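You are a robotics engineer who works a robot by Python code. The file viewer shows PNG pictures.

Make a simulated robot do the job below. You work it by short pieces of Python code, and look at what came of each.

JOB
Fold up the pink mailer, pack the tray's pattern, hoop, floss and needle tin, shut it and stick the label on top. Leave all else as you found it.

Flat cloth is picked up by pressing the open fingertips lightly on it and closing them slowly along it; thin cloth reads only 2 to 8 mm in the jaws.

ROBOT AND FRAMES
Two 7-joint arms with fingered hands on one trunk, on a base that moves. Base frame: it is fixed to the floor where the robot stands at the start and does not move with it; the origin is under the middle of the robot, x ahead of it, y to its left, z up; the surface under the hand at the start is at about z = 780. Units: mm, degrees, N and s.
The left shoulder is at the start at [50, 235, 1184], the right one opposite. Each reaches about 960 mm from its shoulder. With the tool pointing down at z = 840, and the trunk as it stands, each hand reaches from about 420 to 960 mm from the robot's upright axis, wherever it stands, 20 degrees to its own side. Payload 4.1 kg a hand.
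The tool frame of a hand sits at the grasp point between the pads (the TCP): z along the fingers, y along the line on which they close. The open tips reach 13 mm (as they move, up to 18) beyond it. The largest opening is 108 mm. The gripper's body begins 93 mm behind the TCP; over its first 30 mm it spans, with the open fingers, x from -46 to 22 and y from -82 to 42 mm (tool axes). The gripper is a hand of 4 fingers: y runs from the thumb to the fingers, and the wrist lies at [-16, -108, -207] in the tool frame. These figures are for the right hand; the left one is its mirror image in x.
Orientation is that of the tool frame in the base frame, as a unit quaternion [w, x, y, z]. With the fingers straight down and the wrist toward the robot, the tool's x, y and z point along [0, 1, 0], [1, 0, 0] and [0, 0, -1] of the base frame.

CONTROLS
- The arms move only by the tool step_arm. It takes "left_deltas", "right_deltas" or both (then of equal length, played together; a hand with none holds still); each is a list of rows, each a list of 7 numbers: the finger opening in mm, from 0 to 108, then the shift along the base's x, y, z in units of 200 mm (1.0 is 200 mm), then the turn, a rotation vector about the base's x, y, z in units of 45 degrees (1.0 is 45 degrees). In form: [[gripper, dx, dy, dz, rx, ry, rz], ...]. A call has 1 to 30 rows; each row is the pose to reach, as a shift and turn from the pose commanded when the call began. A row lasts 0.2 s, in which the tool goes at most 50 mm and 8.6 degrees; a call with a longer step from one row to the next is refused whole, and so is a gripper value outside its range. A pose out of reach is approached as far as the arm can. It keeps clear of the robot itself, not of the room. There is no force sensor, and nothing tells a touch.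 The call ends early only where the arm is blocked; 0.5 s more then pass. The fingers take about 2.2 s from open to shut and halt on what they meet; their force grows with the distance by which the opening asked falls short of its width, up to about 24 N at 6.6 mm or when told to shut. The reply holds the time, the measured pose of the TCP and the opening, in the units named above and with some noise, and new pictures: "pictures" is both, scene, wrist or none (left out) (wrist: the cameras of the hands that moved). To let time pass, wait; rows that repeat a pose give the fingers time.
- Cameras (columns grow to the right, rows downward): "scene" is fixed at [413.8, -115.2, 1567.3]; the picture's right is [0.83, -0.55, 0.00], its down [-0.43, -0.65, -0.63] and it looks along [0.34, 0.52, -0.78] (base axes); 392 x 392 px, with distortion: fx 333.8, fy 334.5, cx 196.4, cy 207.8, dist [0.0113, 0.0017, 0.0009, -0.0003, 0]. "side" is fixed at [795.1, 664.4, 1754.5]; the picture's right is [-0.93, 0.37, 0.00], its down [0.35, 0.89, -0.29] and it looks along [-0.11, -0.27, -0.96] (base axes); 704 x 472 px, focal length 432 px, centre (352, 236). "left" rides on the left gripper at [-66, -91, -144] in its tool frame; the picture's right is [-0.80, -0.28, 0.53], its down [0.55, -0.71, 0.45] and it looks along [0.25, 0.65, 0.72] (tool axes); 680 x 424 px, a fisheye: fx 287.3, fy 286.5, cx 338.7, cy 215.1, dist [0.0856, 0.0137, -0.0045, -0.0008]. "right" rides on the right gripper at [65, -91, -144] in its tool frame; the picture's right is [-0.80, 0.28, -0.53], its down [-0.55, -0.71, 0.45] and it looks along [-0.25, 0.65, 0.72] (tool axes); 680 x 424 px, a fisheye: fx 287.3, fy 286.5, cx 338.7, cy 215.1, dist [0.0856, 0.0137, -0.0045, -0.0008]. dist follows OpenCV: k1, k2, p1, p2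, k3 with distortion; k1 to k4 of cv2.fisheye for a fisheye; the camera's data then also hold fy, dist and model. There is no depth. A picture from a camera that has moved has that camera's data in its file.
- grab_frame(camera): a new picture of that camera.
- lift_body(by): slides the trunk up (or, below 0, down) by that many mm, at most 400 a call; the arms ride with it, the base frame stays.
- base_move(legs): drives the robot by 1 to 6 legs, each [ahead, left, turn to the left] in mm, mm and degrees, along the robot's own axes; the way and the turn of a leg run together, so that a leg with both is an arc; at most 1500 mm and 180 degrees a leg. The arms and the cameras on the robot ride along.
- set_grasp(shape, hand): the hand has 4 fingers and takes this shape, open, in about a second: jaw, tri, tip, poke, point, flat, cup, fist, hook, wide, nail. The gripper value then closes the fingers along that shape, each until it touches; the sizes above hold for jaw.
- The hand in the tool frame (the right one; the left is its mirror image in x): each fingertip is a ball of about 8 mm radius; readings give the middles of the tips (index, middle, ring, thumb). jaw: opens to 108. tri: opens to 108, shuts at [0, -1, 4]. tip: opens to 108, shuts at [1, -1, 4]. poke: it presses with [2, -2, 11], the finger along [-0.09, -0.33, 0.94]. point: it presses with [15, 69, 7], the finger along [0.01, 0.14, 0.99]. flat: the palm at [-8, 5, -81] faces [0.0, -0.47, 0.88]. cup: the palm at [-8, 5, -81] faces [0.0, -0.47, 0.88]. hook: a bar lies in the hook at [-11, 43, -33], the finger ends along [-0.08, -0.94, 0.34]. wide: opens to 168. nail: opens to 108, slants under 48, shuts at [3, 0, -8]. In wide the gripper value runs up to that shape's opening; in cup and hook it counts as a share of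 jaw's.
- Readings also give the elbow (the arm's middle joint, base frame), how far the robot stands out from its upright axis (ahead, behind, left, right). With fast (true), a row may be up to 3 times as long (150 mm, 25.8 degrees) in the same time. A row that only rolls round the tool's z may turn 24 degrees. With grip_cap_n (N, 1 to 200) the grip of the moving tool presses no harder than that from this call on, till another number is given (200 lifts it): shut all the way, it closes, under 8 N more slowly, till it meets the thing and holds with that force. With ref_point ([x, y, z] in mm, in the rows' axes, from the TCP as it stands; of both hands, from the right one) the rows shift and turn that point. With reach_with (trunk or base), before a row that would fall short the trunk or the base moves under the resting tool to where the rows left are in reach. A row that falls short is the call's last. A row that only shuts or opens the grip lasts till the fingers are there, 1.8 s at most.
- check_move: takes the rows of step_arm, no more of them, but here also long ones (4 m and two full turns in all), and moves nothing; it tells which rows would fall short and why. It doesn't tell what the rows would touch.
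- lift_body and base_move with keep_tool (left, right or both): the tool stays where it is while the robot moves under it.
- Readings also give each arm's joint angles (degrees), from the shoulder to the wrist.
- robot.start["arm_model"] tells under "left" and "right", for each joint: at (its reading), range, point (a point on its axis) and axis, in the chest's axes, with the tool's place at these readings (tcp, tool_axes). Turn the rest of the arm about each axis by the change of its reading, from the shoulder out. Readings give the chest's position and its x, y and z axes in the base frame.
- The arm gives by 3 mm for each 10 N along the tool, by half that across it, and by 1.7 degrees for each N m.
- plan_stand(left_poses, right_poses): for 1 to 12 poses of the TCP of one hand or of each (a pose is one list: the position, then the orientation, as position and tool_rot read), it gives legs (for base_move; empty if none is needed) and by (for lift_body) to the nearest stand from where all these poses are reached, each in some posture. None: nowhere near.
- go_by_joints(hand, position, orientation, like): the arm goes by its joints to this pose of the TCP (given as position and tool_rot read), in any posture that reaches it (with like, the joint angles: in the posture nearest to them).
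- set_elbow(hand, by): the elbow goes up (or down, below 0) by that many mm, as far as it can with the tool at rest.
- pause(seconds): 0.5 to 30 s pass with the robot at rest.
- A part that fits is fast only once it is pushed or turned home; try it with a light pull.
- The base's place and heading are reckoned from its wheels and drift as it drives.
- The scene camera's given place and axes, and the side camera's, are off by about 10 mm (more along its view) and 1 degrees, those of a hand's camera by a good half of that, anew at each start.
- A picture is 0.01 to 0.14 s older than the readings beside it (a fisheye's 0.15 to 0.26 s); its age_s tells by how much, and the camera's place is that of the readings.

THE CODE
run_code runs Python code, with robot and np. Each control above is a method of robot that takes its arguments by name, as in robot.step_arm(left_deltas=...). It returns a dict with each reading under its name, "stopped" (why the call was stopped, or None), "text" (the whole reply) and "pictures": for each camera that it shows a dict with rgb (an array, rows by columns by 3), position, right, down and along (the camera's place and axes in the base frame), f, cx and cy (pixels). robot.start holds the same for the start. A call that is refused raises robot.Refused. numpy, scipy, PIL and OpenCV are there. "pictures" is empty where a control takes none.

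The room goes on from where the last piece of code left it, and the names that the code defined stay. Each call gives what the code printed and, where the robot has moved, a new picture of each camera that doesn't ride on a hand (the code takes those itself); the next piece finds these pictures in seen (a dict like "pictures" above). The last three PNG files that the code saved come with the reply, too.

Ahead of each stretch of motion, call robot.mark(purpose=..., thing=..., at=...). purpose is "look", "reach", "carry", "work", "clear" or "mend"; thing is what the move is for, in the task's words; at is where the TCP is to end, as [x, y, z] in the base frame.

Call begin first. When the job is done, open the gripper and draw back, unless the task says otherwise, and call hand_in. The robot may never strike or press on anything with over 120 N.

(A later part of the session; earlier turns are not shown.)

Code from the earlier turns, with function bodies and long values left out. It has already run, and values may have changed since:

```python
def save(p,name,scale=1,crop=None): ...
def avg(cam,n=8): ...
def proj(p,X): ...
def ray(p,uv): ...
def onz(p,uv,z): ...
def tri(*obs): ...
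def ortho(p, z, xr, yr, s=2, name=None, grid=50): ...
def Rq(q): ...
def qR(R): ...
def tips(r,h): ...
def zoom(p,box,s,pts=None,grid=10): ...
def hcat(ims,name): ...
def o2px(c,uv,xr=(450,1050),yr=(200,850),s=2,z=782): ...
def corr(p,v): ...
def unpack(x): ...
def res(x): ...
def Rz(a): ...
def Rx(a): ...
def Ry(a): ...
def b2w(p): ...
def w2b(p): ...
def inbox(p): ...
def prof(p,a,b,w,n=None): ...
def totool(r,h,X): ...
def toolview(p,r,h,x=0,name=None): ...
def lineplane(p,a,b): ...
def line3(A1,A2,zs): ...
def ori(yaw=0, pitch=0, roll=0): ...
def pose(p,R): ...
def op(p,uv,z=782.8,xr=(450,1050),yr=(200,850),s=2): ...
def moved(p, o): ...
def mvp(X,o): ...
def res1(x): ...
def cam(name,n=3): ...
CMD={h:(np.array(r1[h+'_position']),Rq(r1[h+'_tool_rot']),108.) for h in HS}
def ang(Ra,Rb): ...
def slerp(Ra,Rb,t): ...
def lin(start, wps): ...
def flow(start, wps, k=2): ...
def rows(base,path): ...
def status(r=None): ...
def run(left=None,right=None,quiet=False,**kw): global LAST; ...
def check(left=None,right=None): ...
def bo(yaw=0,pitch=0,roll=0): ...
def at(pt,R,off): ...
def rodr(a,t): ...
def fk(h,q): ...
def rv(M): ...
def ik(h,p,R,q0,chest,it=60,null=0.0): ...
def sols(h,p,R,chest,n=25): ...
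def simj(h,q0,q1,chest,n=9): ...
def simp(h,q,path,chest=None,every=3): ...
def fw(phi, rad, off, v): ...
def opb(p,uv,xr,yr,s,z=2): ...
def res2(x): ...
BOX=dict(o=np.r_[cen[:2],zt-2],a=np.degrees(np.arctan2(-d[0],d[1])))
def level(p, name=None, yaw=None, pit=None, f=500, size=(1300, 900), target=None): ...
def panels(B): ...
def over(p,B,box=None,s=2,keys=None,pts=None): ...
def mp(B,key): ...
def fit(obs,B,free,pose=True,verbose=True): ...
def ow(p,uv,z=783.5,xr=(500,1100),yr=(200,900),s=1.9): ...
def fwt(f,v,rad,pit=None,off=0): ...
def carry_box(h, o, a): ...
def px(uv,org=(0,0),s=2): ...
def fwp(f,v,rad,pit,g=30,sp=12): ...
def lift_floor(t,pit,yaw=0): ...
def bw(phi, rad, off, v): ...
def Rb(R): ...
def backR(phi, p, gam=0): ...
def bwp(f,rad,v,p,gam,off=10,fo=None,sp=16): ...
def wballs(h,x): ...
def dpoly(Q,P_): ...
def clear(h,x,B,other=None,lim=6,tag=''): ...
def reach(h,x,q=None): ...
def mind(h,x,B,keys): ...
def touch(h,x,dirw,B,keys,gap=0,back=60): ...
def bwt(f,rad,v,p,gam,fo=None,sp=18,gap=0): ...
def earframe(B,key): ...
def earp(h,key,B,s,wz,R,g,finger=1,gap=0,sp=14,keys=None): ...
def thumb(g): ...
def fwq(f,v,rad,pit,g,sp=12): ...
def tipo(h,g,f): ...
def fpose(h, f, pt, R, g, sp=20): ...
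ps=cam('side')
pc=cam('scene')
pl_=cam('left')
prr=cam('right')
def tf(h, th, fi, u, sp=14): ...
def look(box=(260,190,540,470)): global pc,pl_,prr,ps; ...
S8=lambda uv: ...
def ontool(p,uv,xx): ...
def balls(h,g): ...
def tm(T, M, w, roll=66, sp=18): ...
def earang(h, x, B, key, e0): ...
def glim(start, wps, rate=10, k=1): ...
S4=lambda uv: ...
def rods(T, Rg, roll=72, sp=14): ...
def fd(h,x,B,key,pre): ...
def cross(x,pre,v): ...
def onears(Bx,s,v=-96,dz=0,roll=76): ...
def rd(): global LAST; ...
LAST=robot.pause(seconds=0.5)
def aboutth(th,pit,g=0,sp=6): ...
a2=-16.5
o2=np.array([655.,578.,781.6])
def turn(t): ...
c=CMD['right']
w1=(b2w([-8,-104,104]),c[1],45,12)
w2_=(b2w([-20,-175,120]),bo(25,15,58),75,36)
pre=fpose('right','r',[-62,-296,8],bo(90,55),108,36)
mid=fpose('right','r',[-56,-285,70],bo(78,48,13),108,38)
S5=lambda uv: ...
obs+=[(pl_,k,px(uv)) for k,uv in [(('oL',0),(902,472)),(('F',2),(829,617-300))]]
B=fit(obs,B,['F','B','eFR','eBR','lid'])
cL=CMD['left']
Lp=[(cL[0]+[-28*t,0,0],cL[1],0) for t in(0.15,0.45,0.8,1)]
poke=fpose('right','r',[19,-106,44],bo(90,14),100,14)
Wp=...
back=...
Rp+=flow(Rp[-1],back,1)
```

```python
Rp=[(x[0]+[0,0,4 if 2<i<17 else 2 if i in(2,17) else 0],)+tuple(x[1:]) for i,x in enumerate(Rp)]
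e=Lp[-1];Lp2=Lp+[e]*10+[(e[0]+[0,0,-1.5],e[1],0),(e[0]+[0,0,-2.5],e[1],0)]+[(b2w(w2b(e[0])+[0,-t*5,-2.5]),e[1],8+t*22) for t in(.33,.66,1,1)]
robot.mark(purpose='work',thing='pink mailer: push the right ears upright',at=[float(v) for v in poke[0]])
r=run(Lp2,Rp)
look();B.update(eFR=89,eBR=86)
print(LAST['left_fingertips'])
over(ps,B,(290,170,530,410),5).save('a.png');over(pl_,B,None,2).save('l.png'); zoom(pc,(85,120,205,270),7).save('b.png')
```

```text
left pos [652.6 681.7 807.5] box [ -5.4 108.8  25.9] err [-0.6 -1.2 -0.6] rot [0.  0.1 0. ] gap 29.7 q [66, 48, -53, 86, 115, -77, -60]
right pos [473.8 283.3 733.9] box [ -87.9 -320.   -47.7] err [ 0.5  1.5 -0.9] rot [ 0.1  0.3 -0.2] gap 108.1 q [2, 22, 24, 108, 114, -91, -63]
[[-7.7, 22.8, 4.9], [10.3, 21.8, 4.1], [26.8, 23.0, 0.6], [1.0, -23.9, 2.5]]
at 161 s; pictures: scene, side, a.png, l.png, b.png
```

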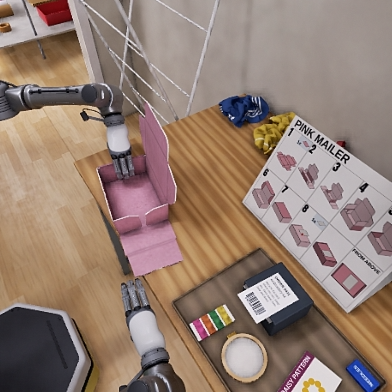

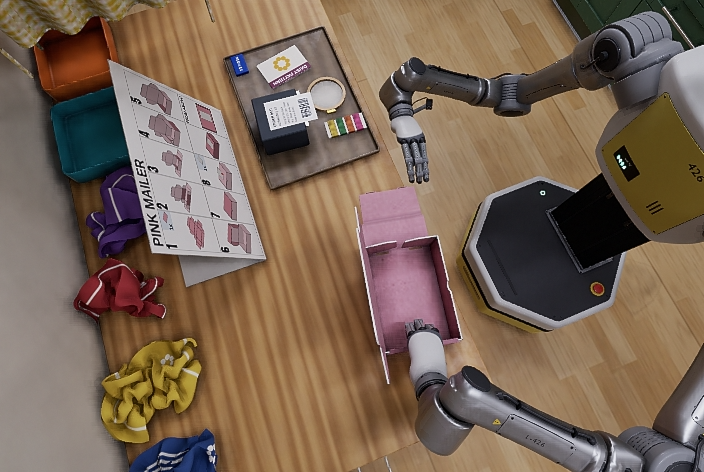

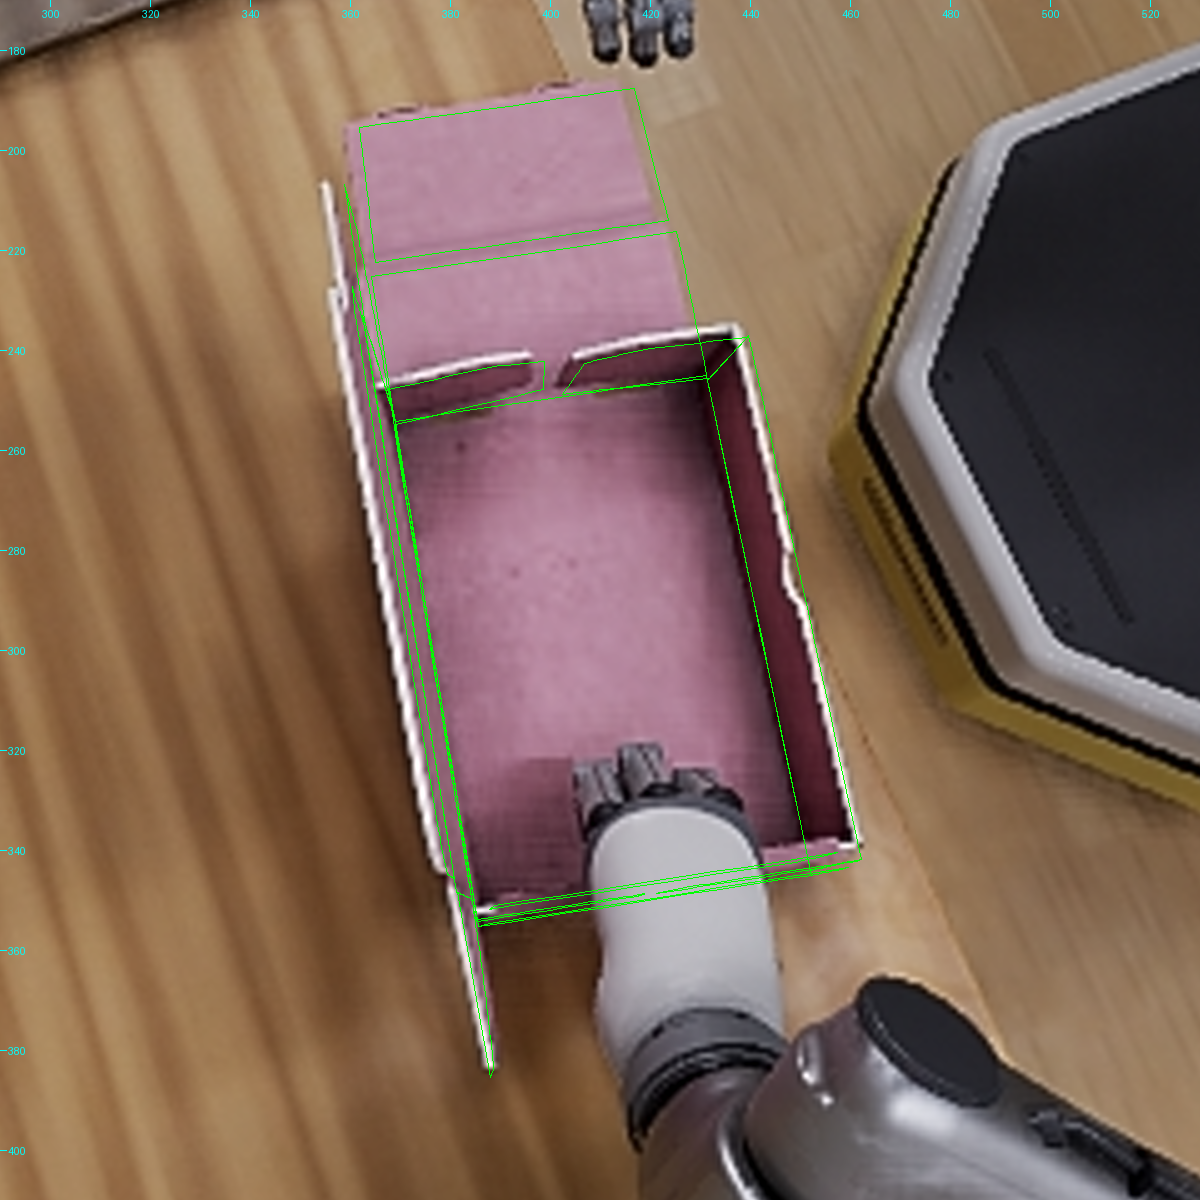

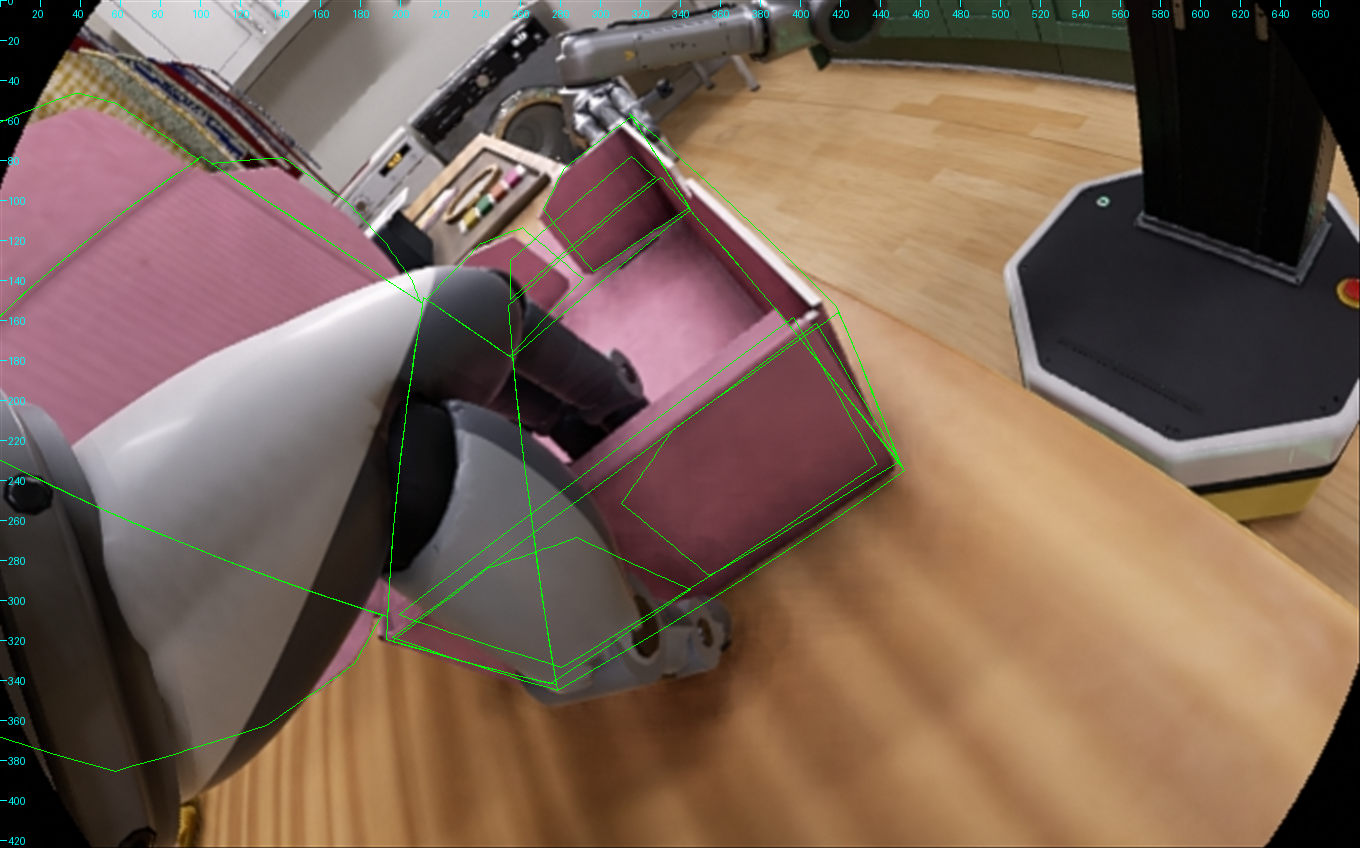

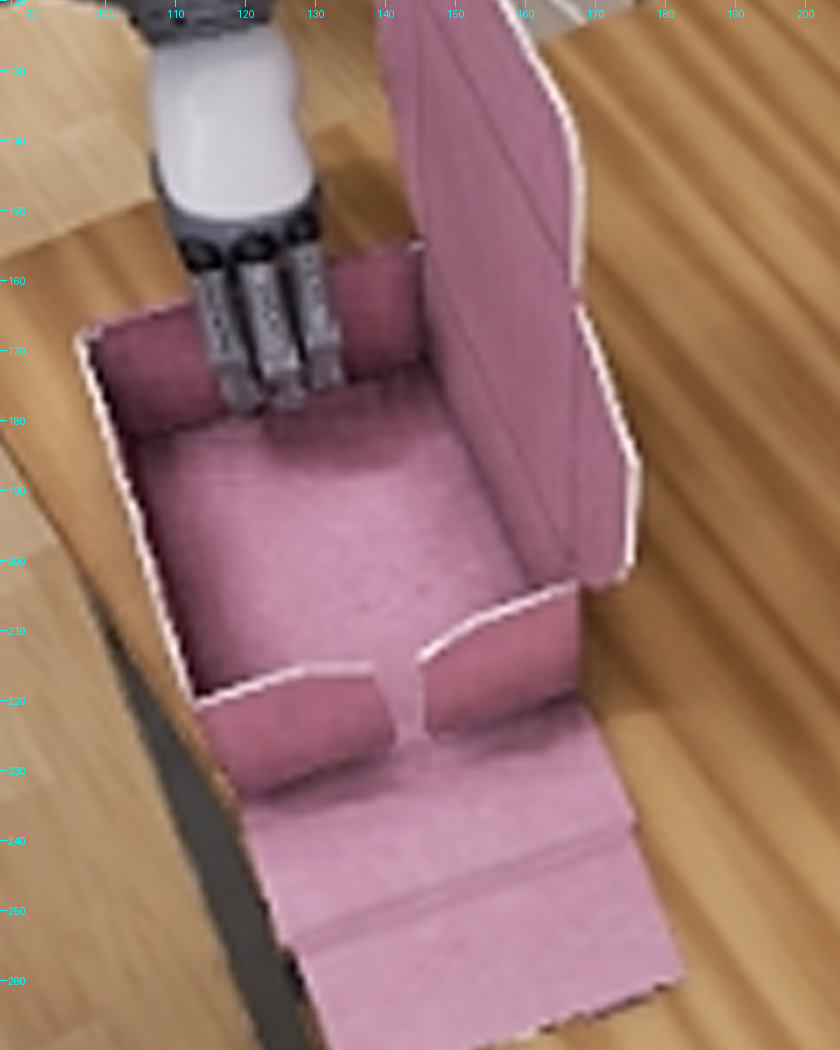

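```python
obs=[(ps,k,S5(uv)) for k,uv in [(('iR',1),(620,84)),(('iR',2),(345,122)),(('F',1),(738,327)),(('F',2),(862,845)),(('eFR',2),(572,357)),(('eBR',2),(531,355)),(('B',1),(376,386)),(('dR',4),(325,182)),(('dL',4),(490,1068))]]
obs+=[(pl_,k,px(uv)) for k,uv in [(('oL',0),(895,464)),(('F',2),(821,303))]]
B=fit(obs,B,['F','B','eFR','eBR','lid'])
print(b2w([-68,-263,0]),b2w([-59,-251,0]))
hold=(b2w([-8,84,9.2]),bo(-90,0),108,14)
Lp=glim(CMD['left'],[(b2w([-8,85,21]),bo(-90,0),108,14)],13,0);Lp+=lin(Lp[-1],[(b2w([-8,84,14]),None,None,7),hold[:3]+(5,)])
for i,x in enumerate(Lp):clear('left',x,B,lim=4,tag='L%d g%.0f'%(i,x[2]))
W1=[fpose('right','r',[-60,-272,-9],bo(90,55),108,14),fpose('right','r',[-59.5,-253,-10],bo(90,55),108,12),fpose('right','r',[-58.5,-247,12],bo(90,55),108,14),
    fpose('right','r',[-49,-232,43],bo(90,53),98,22),fpose('right','r',[-36,-210,74],bo(90,48),80,24),fpose('right','r',[-14,-178,102],bo(90,46),66,24),fpose('right','r',[10,-140,116],bo(90,47),62,22),
    tf('right',(146,62),(100,119),-5,18),tf('right',(126,58),(76,104),-5,12)]
Rp=lin(CMD['right'],W1[:3]);Rp+=flow(Rp[-1],W1[3:],1)
for i,x in enumerate(Rp):
    clear('right',x,B,Lp[-1],tag='%d g%.0f '%(i,x[2])+str([np.round(w2b(x[0]+x[1]@tipo('right',x[2],f))).tolist() for f in 'mt'])+str([np.round(x[0]+x[1]@tipo('right',x[2],f))[[0,2]].tolist() for f in 'rt']))
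simp('right',LAST['right_joint angles'],Rp,every=6);check(Lp,Rp)
```

```text
{'o': array([634.5, 570.4, 781.6]), 'a': np.float64(-12.351457445573516)} {'F': 84.8, 'B': 84.8, 'eFL': 90.0, 'eFR': 89.1, 'eBL': 90.0, 'lid': -0.4, 'oL': 90.0, 'iL': 180.0, 'eBR': 85.9} 
res [-0.5 -1.4 -0.1  1.3 -0.5 -0.3 -1.8  1.1  0.7 -0.1  0.4 -0.1 -0.4 -0.4  1.3 -0.2 -1.   1.1  0.  -0.8  0.8 -1.5]
[511.8 328.  781.6] [523.1 337.8 781.6]
L0 g43 
L1 g56 
L2 g69 
L3 g82 
L4 g95 
L5 g108 
L6 g108 floor:itip 3
L7 g108 floor:itip -0; oL:t0 3; TABLE:itip 2
L8 g108 floor:itip -5; oL:t0 1; TABLE:itip -3
0 g108 [[-82.0, -273.0, -5.0], [-85.0, -345.0, -104.0]][[513.0, 779.0], [477.0, 677.0]] iR:rtip 5
1 g108 [[-78.0, -269.0, -11.0], [-81.0, -341.0, -111.0]][[518.0, 773.0], [482.0, 671.0]] iR:rtip 4
2 g108 [[-78.0, -259.0, -12.0], [-81.0, -331.0, -111.0]][[520.0, 772.0], [485.0, 670.0]] iR:r2 -1
3 g108 [[-78.0, -250.0, -12.0], [-81.0, -322.0, -112.0]][[522.0, 772.0], [487.0, 670.0]] iR:r2 -6
4 g108 [[-77.0, -247.0, -1.0], [-80.0, -319.0, -101.0]][[523.0, 783.0], [488.0, 681.0]] iR:rtip -9
5 g108 [[-76.0, -244.0, 10.0], [-79.0, -316.0, -90.0]][[524.0, 794.0], [489.0, 692.0]] iR:rtip 2
6 g103 [[-72.0, -236.0, 25.0], [-75.0, -307.0, -69.0]][[531.0, 809.0], [495.0, 712.0]] 
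7 g98 [[-67.0, -229.0, 39.0], [-71.0, -298.0, -50.0]][[537.0, 823.0], [502.0, 732.0]] 
8 g92 [[-63.0, -222.0, 50.0], [-67.0, -290.0, -32.0]][[543.0, 835.0], [507.0, 750.0]] 
9 g86 [[-58.0, -214.0, 61.0], [-63.0, -281.0, -15.0]][[549.0, 845.0], [513.0, 766.0]] 
10 g80 [[-53.0, -206.0, 70.0], [-58.0, -271.0, 1.0]][[555.0, 855.0], [520.0, 782.0]] iR:ttip -1
11 g75 [[-47.0, -197.0, 80.0], [-52.0, -259.0, 15.0]][[564.0, 865.0], [529.0, 796.0]] iR:ttip 4
12 g71 [[-39.0, -186.0, 89.0], [-45.0, -246.0, 28.0]][[573.0, 874.0], [538.0, 809.0]] 
13 g66 [[-32.0, -175.0, 97.0], [-37.0, -232.0, 40.0]][[583.0, 882.0], [548.0, 821.0]] 
14 g65 [[-24.0, -163.0, 103.0], [-30.0, -219.0, 46.0]][[593.0, 888.0], [559.0, 828.0]] 
15 g63 [[-16.0, -150.0, 108.0], [-22.0, -205.0, 52.0]][[604.0, 893.0], [569.0, 833.0]] 
16 g62 [[-9.0, -138.0, 112.0], [-15.0, -191.0, 56.0]][[613.0, 897.0], [579.0, 838.0]] 
17 g61 [[-4.0, -125.0, 115.0], [-10.0, -176.0, 59.0]][[621.0, 900.0], [587.0, 840.0]] 
18 g59 [[1.0, -112.0, 116.0], [-5.0, -161.0, 60.0]][[628.0, 901.0], [595.0, 842.0]] 
19 g58 [[4.0, -101.0, 117.0], [-2.0, -148.0, 61.0]][[634.0, 902.0], [601.0, 842.0]] 
20 g56 [[5.0, -91.0, 113.0], [-1.0, -139.0, 61.0]][[637.0, 898.0], [603.0, 842.0]] 
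21 g55 [[5.0, -83.0, 108.0], [-1.0, -133.0, 59.0]][[639.0, 893.0], [605.0, 841.0]] 
22 g53 [[5.0, -75.0, 103.0], [-2.0, -126.0, 58.0]][[640.0, 888.0], [606.0, 840.0]] eFR:ttip 5; eBR:ttip 4
0 [1, 25, 21, 106, 116, -88, -66] e0.000 mg 27 elbow [111.8 137.  708.7]
6 [3, 30, 13, 110, 117, -78, -62] e0.000 mg 34 elbow [126.2 109.4 725.6]
12 [15, 36, 5, 118, 108, -70, -45] e0.000 mg 26 elbow [200.3  86.4 761.8]
18 [25, 31, -3, 113, 102, -64, -41] e0.000 mg 31 elbow [267.2 124.7 770.5]
22 [30, 32, -10, 113, 94, -63, -35] e0.000 mg 31 elbow [295.5 129.8 787.5]
23 rows: every row is in reach
left fingertips at the last pose, as now bent (base frame): [[632.0, 633.0, 786.0], [649.0, 630.0, 787.0], [666.0, 625.0, 791.0], [650.0, 677.0, 788.0]]
right fingertips at the last pose, as now bent (base frame): [[609.0, 519.0, 903.0], [627.0, 516.0, 904.0], [644.0, 510.0, 908.0], [605.0, 427.0, 823.0]]
at 161 s; pictures: scene, side
```

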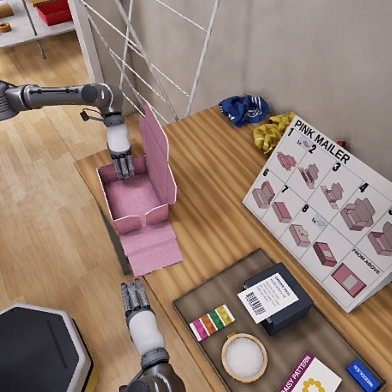

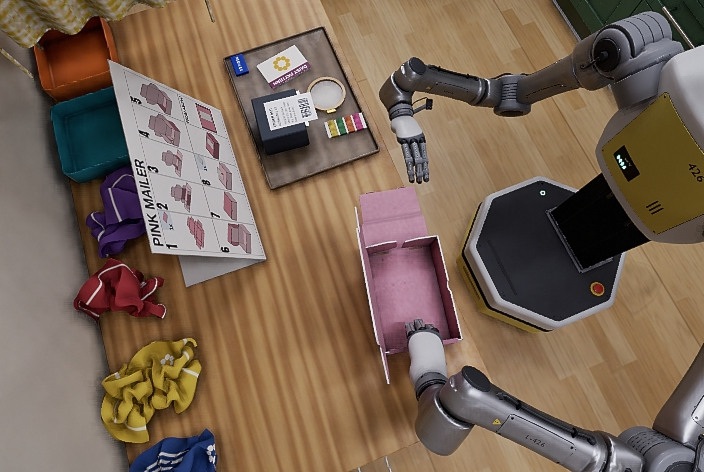

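```python
Lp=glim(CMD['left'],[(b2w([-8,88,21]),bo(-90,0),108,14)],16,0);Lp+=lin(Lp[-1],[(b2w([-8,87,14]),None,None,7.5),(b2w([-8,87,9.0]),None,None,6)])
print(len(Lp))
robot.mark(purpose='work',thing='pink mailer: fold up the right side wall',at=[float(v) for v in Rp[-1][0]])
r=run(Lp,[CMD['right']]*5+Rp)
look();B.update(oR=90,iR=58,eFR=90,eBR=90)
over(ps,B,(310,170,510,370),6).save('a.png');q=level(pl_,None,f=1500,target=b2w([0,-110,55]));over(q,B,None,1,keys=['iR','oR','F','eFR','eBR']).save('l.png'); over(prr,B,None,2,keys=['iR','oR','F','floor']).save('r.png')
```

```text
7
left pos [645.2 656.2 794.4] box [-7.9 86.2 12.8] err [-0.1 -0.9  3.8] rot [-0.9 -0.2  0.3] gap 97.6 q [67, 48, -57, 92, 108, -71, -51]
right pos [607.7 470.5 866.6] box [  -4.8 -103.3   85. ] err [ 0.1 -0.6  1.5] rot [ 0.2 -0.3  0.2] gap 52.0 q [29, 19, 1, 113, 87, -78, -35]
at 169 s; pictures: scene, side, a.png, l.png, r.png
```

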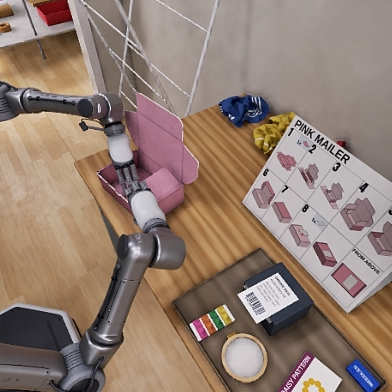

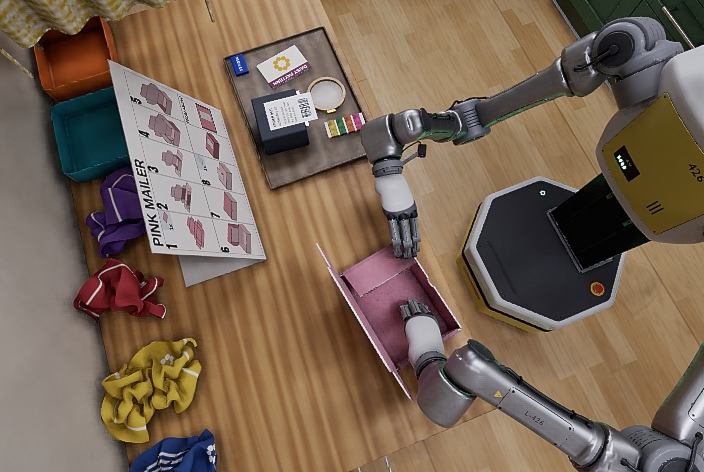

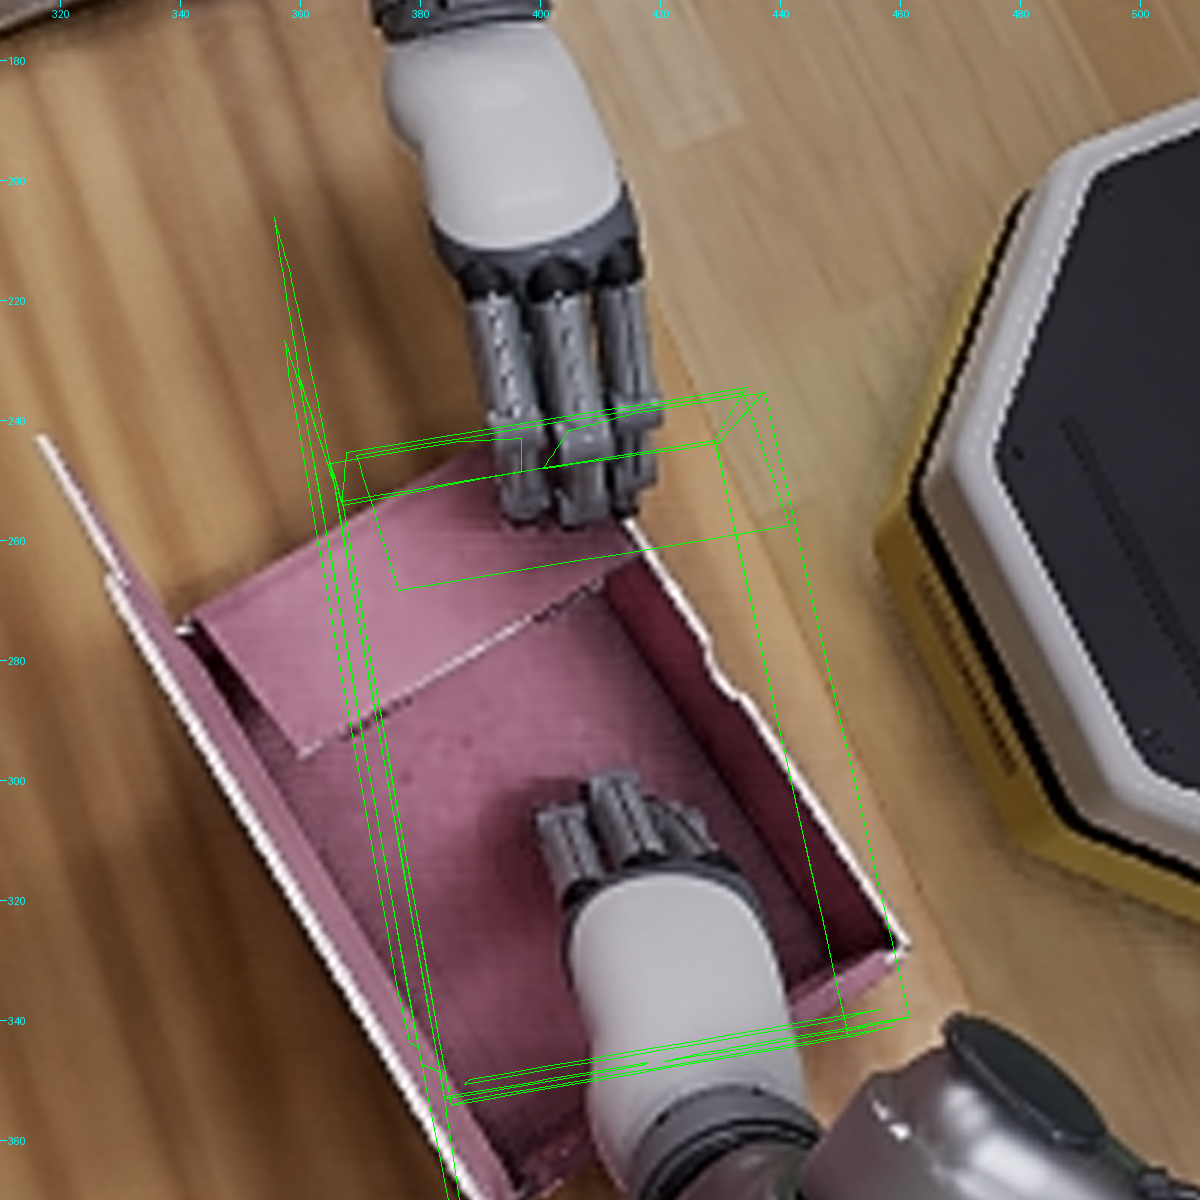

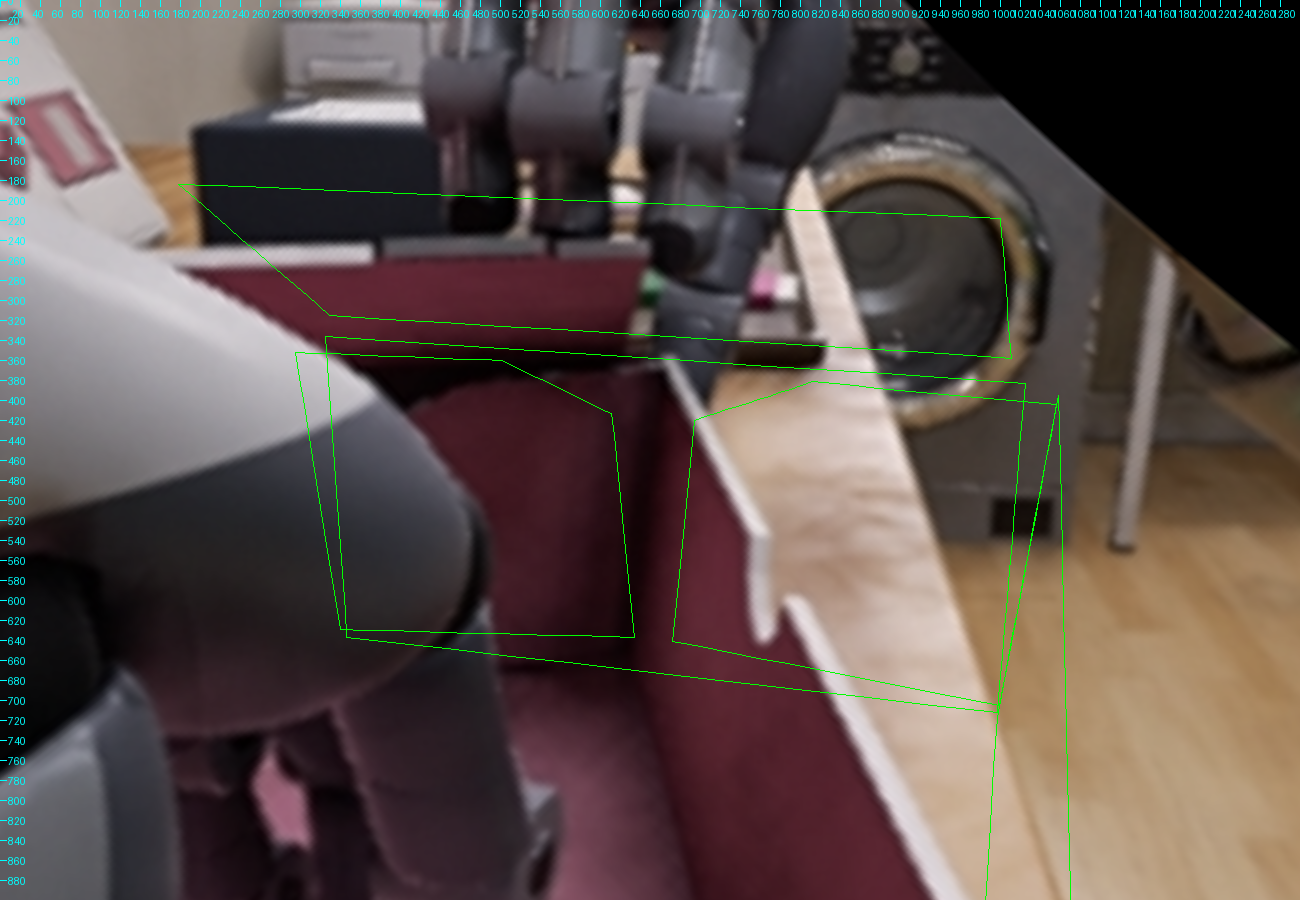

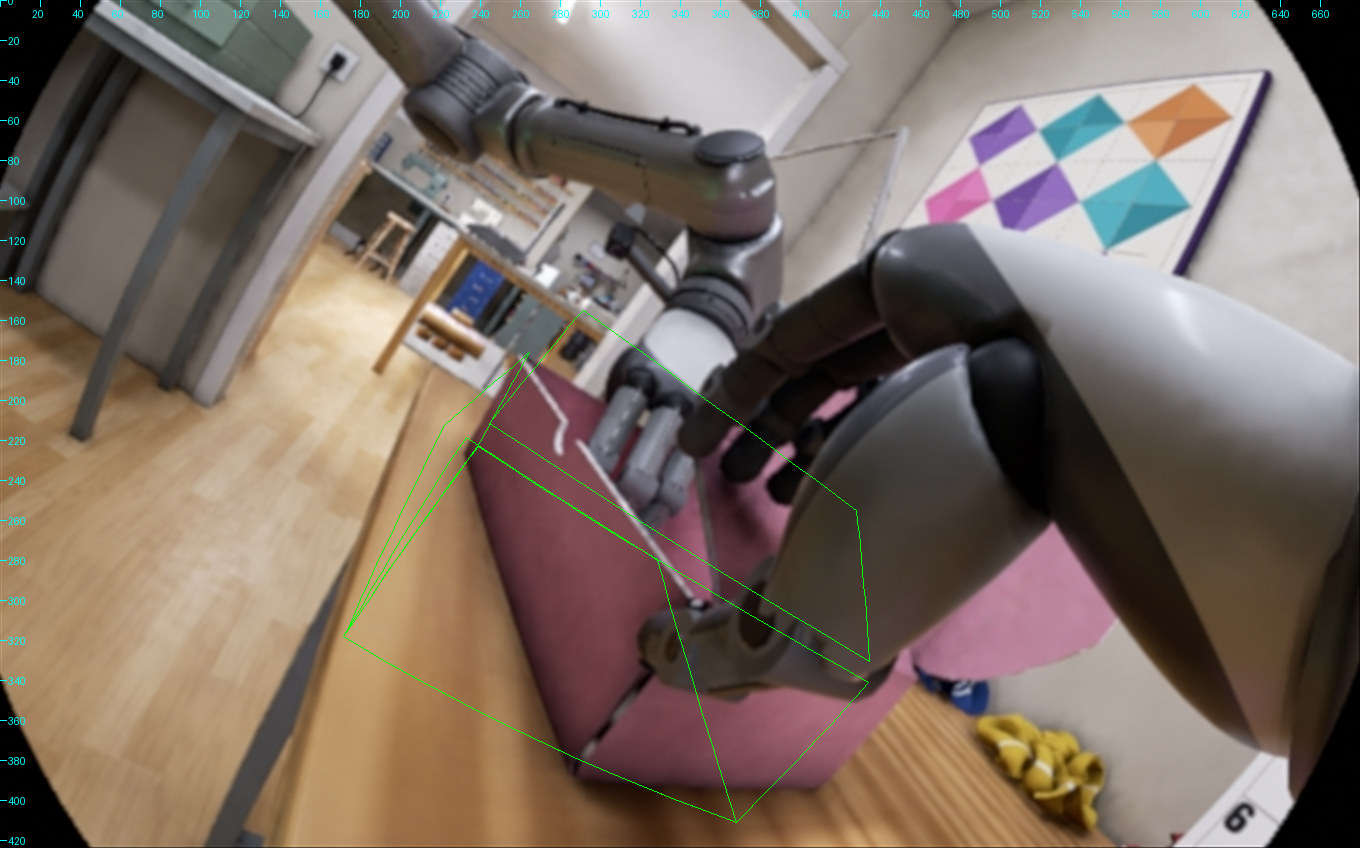

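```python
S6=lambda uv:px(uv,(310,170),6)
obs=[(ps,k,S6(uv)) for k,uv in [(('iR',2),(301,758)),(('iR',3),(199,619)),(('B',1),(178,630)),(('F',2),(909,946)),(('dR',4),(42,436))]]
obs+=[(q,('F',1),np.array((667,358.)))]
obs+=[(prr,k,px(uv)) for k,uv in [(('oR',0),(575,780)),(('oR',3),(822,787)),(('F',2),(521,352)),(('floor',3),(466,457))]]
BOX['a']=8
B=fit(obs,B,['F','B','oR','iR','lid'])
for h in('left','right'):print({k:np.round(w2b(v),1) for k,v in zip('imrt',tips(LAST,h))})
print(np.round(panels(B)['iR']).tolist(), np.round(w2b(CMD['left'][0])))
clear('left',CMD['left'],B);clear('right',CMD['right'],B)
over(ps,B,(300,190,500,410),5).save('a.png');over(prr,B,None,2,keys=['iR','oR','F','floor']).save('r.png');over(pl_,B,None,2,keys=['iL','oL','F','floor']).save('l.png')
```

```text
{'o': array([668.4, 576.5, 781.6]), 'a': np.float64(9.326995008106206)} {'F': 85.0, 'B': 87.5, 'eFL': 90.0, 'eFR': 90.0, 'eBL': 90.0, 'lid': -4.1, 'oL': 90.0, 'iL': 180.0, 'eBR': 90.0, 'oR': 92.3, 'iR': 64.2} 
res [-1.4  0.5 -1.3  1.  -0.9 -2.1 -1.8 -0.9 -1.  -1.9  0.2 -0.1 -0.5 -3.3 -1.6 -2.8 -0.7  0.3 -0.9 -4.7]
{'i': array([-40.4,  28. ,  11.1]), 'm': array([-23.8,  22.2,   9.7]), 'r': array([-7.3, 13.9, 13.4]), 't': array([ 18. , 133.6,  11.7])}
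{'i': array([-76.1, -68.3, 103.1]), 'm': array([-58.2, -72.6, 105.7]), 'r': array([-42.8, -80.7, 109.4]), 't': array([ -83.3, -118.6,   58.7])}
[[-71.0, -108.0, 79.0], [-68.0, -45.0, 106.0], [68.0, -45.0, 106.0], [71.0, -108.0, 79.0]] [-10.  83.   9.]
 floor:itip -5; eBL:t1 5; dL:wrist -4; oL:t0 -2; iL:t0 4; TABLE:itip -3
 F:ttip -4; eFR:ttip -4; oR:ttip 0; iR:mtip -1
at 169 s; pictures: a.png, r.png, l.png
```

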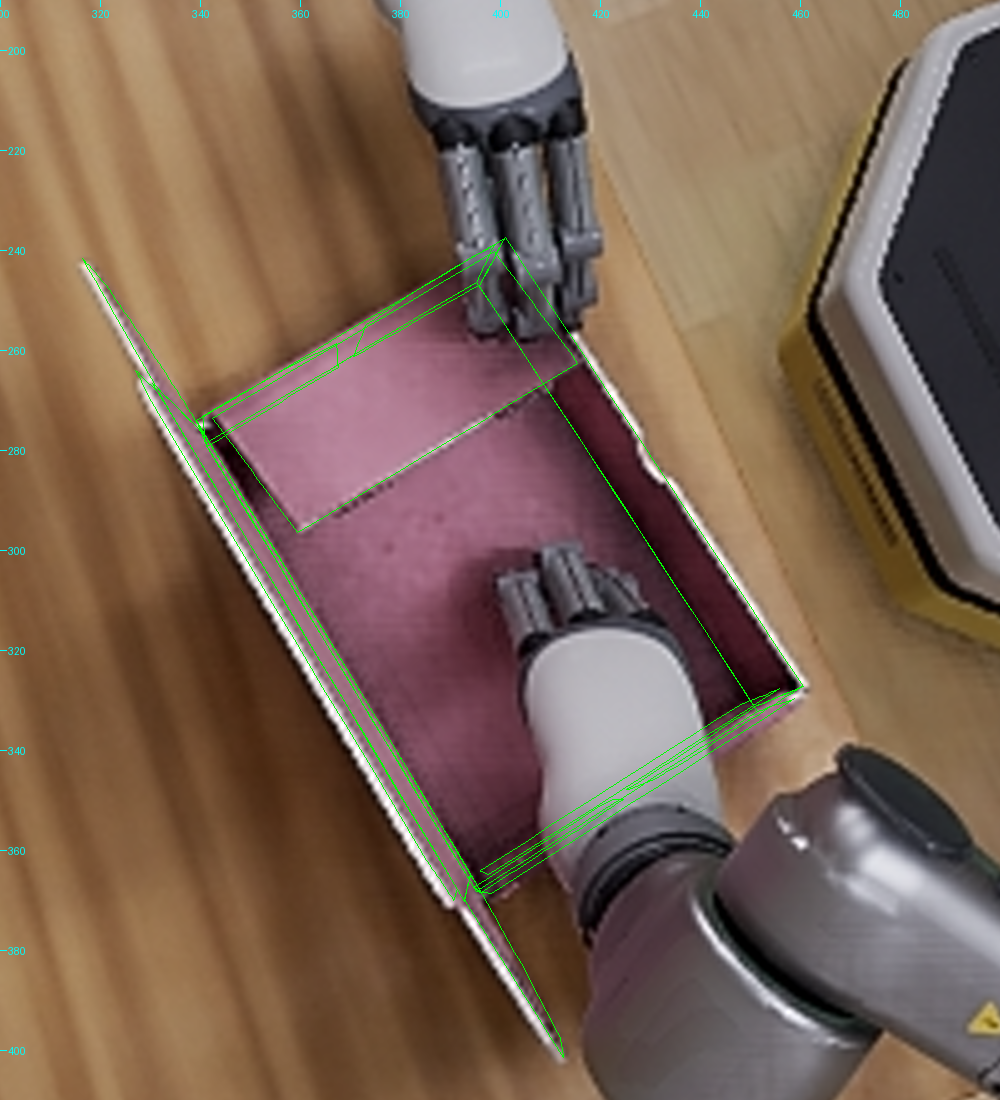

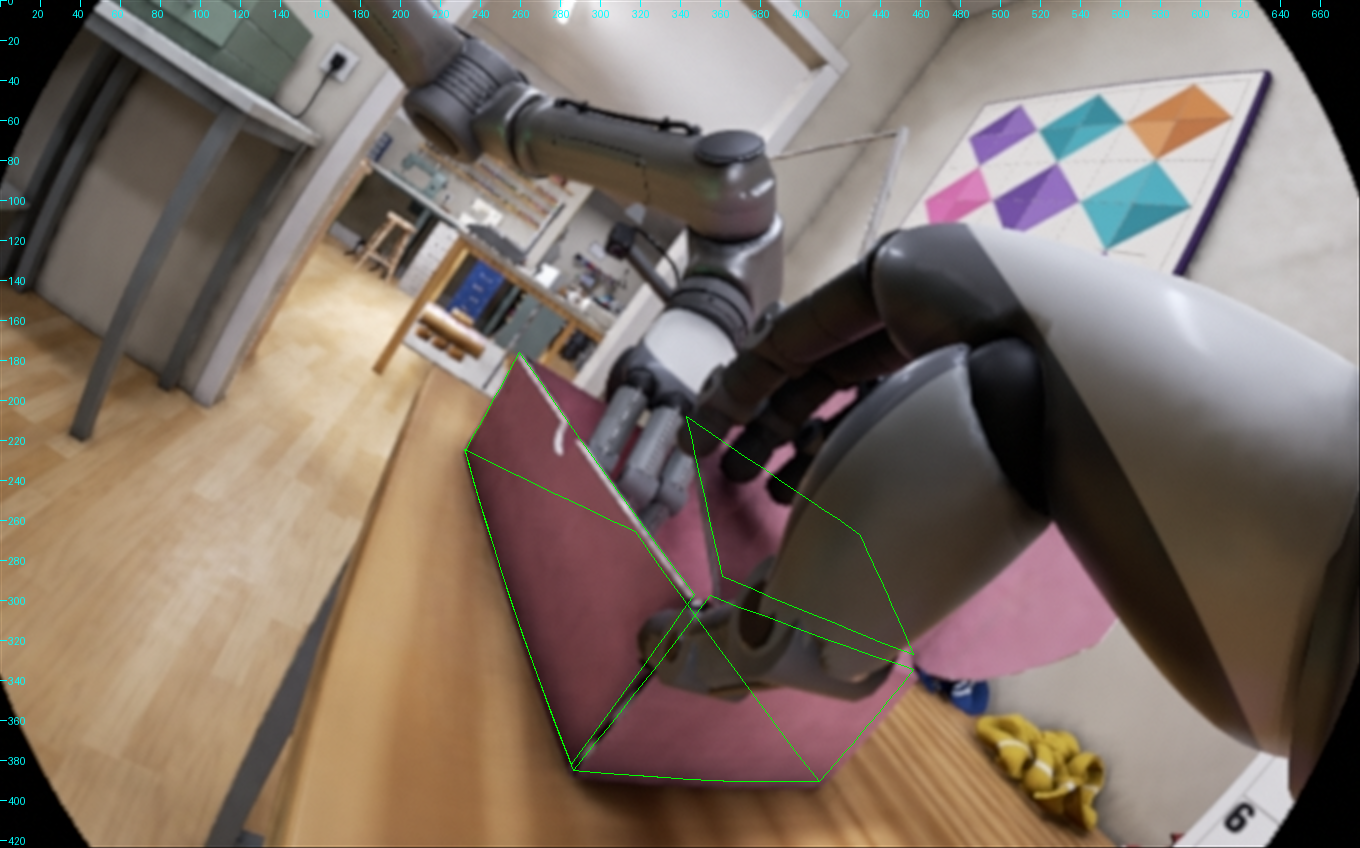

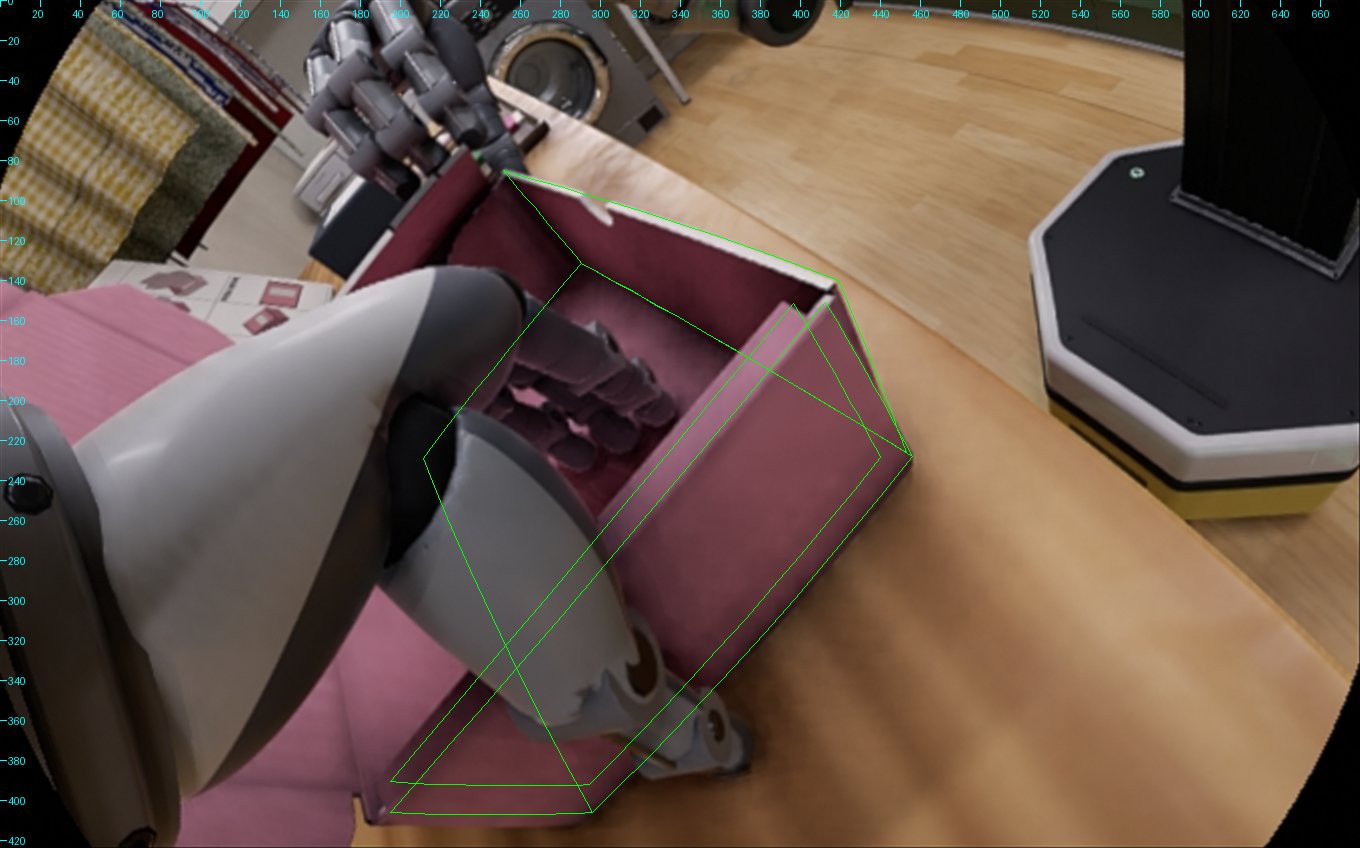

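```python
Wp=[fpose('right','m',[-58,-108,119],bo(76,44),56,24),fpose('right','m',[-52,-155,119],bo(85,45),58,26),fpose('right','m',[-34,-196,108],bo(92,45),60,26),fpose('right','m',[-2,-203,106],bo(92,45),60,22),
    fpose('right','m',[3,-178,108],bo(90,45),60,22),fpose('right','m',[4,-140,117],bo(90,46),60,22),tf('right',(146,62),(100,119),-5,20),tf('right',(126,58),(76,104),-5,14)]
Rp=flow(CMD['right'],Wp,1)
c=CMD['left'];Lp=[(c[0]+[0,0,-1.5],c[1],c[2]),(c[0]+[0,0,-2.5],c[1],c[2])]
for i,x in enumerate(Rp):
    clear('right',x,dict(B,oR=0,iR=0),Lp[-1],tag='%d g%.0f '%(i,x[2])+str([np.round(w2b(x[0]+x[1]@tipo('right',x[2],f))).tolist() for f in 'mt'])+str(np.round(x[0]+x[1]@[-16,-108,-207])))
simp('right',LAST['right_joint angles'],Rp,every=6);check(Lp,Rp)
```

```text
0 g54 [[-58.0, -90.0, 111.0], [-80.0, -137.0, 64.0]][595. 232. 949.] 
1 g56 [[-57.0, -109.0, 117.0], [-76.0, -158.0, 68.0]][615. 210. 951.] 
2 g57 [[-55.0, -131.0, 119.0], [-70.0, -182.0, 69.0]][641. 188. 950.] 
3 g58 [[-51.0, -154.0, 118.0], [-61.0, -206.0, 67.0]][668. 166. 947.] 
4 g59 [[-43.0, -175.0, 113.0], [-50.0, -228.0, 62.0]][695. 148. 942.] 
5 g60 [[-33.0, -192.0, 109.0], [-37.0, -245.0, 57.0]][722. 137. 937.] 
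6 g60 [[-18.0, -199.0, 107.0], [-22.0, -253.0, 55.0]][738. 131. 935.] 
7 g60 [[-6.0, -199.0, 106.0], [-10.0, -253.0, 54.0]][751. 134. 935.] 
8 g60 [[1.0, -190.0, 107.0], [-5.0, -244.0, 55.0]][751. 142. 935.] 
9 g60 [[3.0, -176.0, 109.0], [-3.0, -230.0, 56.0]][746. 155. 937.] 
10 g60 [[4.0, -159.0, 113.0], [-2.0, -212.0, 60.0]][744. 172. 939.] 
11 g60 [[4.0, -141.0, 116.0], [-2.0, -194.0, 63.0]][742. 190. 940.] 
12 g59 [[4.0, -126.0, 117.0], [-2.0, -177.0, 63.0]][740. 203. 934.] 
13 g59 [[5.0, -113.0, 118.0], [-1.0, -162.0, 63.0]][738. 216. 927.] 
14 g58 [[5.0, -100.0, 117.0], [-1.0, -147.0, 61.0]][737. 228. 919.] 
15 g55 [[5.0, -87.0, 111.0], [-1.0, -136.0, 60.0]][734. 244. 933.] 
16 g53 [[5.0, -75.0, 103.0], [-2.0, -126.0, 58.0]][731. 260. 944.] eFR:ttip 6
0 [31, 23, 1, 108, 95, -78, -39] e0.000 mg 36 elbow [306.  175.8 770.1]
6 [52, 35, -7, 59, 122, -101, -70] e0.000 mg 14 elbow [396.4 139.1 902.9]
12 [52, 30, -9, 65, 120, -91, -67] e0.000 mg 24 elbow [402.  168.2 886.3]
16 [51, 28, -12, 72, 114, -86, -62] e0.000 mg 29 elbow [402.9 186.2 874.6]
17 rows: every row is in reach
left fingertips at the last pose, as now bent (base frame): [[624.0, 599.0, 785.0], [642.0, 595.0, 783.0], [658.0, 590.0, 787.0], [664.0, 711.0, 786.0]]
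right fingertips at the last pose, as now bent (base frame): [[666.0, 501.0, 886.0], [685.0, 503.0, 885.0], [703.0, 501.0, 887.0], [687.0, 452.0, 840.0]]
at 171 s; pictures: scene, side
```

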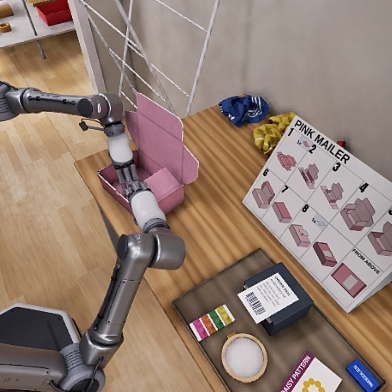

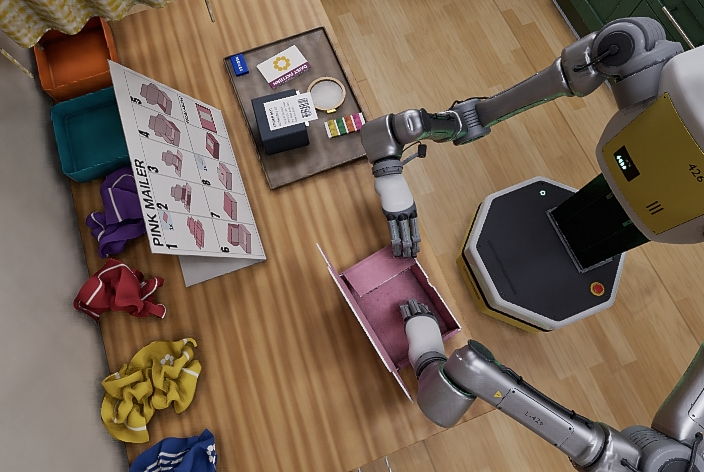

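```python
Wp=[fpose('right','m',[-58,-108,119],bo(74,38),56,24),fpose('right','m',[-52,-155,119],bo(82,33),58,26),fpose('right','m',[-34,-194,108],bo(90,30),60,26),fpose('right','m',[-2,-200,106],bo(90,30),60,22),
    fpose('right','m',[3,-176,108],bo(90,32),60,22),fpose('right','m',[4,-140,116],bo(90,38),60,22),tf('right',(149,66),(100,118),-5,20),tf('right',(126,58),(76,104),-5,14)]
Rp=flow(CMD['right'],Wp,1)
print([np.round(x[0]+x[1]@[-16,-108,-207]).tolist() for x in Rp[::2]]);check(Lp,Rp)
robot.mark(purpose='mend',thing='pink mailer: take the right side wall at its middle after the box turned',at=[float(v) for v in Rp[-1][0]])
r=run(Lp,Rp)
look();B.update(oR=90,iR=60)
over(ps,B,(300,190,500,410),5).save('a.png');over(prr,B,None,2,keys=['iR','oR','F','floor']).save('r.png');q=level(pl_,None,f=1200,target=b2w([0,-110,55]));over(q,B,None,1,keys=['iR','oR','F','eFR','eBR']).save('l.png')
```

```text
[[591.0, 236.0, 962.0], [622.0, 205.0, 986.0], [656.0, 179.0, 998.0], [710.0, 157.0, 1001.0], [738.0, 155.0, 998.0], [743.0, 174.0, 992.0], [741.0, 198.0, 974.0], [738.0, 220.0, 951.0], [734.0, 246.0, 942.0]]
18 rows: every row is in reach
left fingertips at the last pose, as now bent (base frame): [[624.0, 599.0, 785.0], [641.0, 593.0, 784.0], [658.0, 590.0, 787.0], [664.0, 711.0, 786.0]]
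right fingertips at the last pose, as now bent (base frame): [[666.0, 502.0, 887.0], [685.0, 503.0, 885.0], [703.0, 501.0, 887.0], [687.0, 452.0, 840.0]]
left pos [645.3 656.2 793.8] box [-9.9 82.4 12.2] err [ 0.  -0.9  5.7] rot [-1.4 -0.3  0.2] gap 98.8 q [67, 48, -57, 92, 109, -71, -51]
right pos [680.7 476.1 866. ] box [  -4.1 -101.1   84.4] err [0.6 1.7 0.9] rot [ 0.2 -0.1  0.1] gap 52.5 q [50, 24, -5, 73, 109, -91, -60]
at 178 s; pictures: scene, side, a.png, r.png, l.png
```

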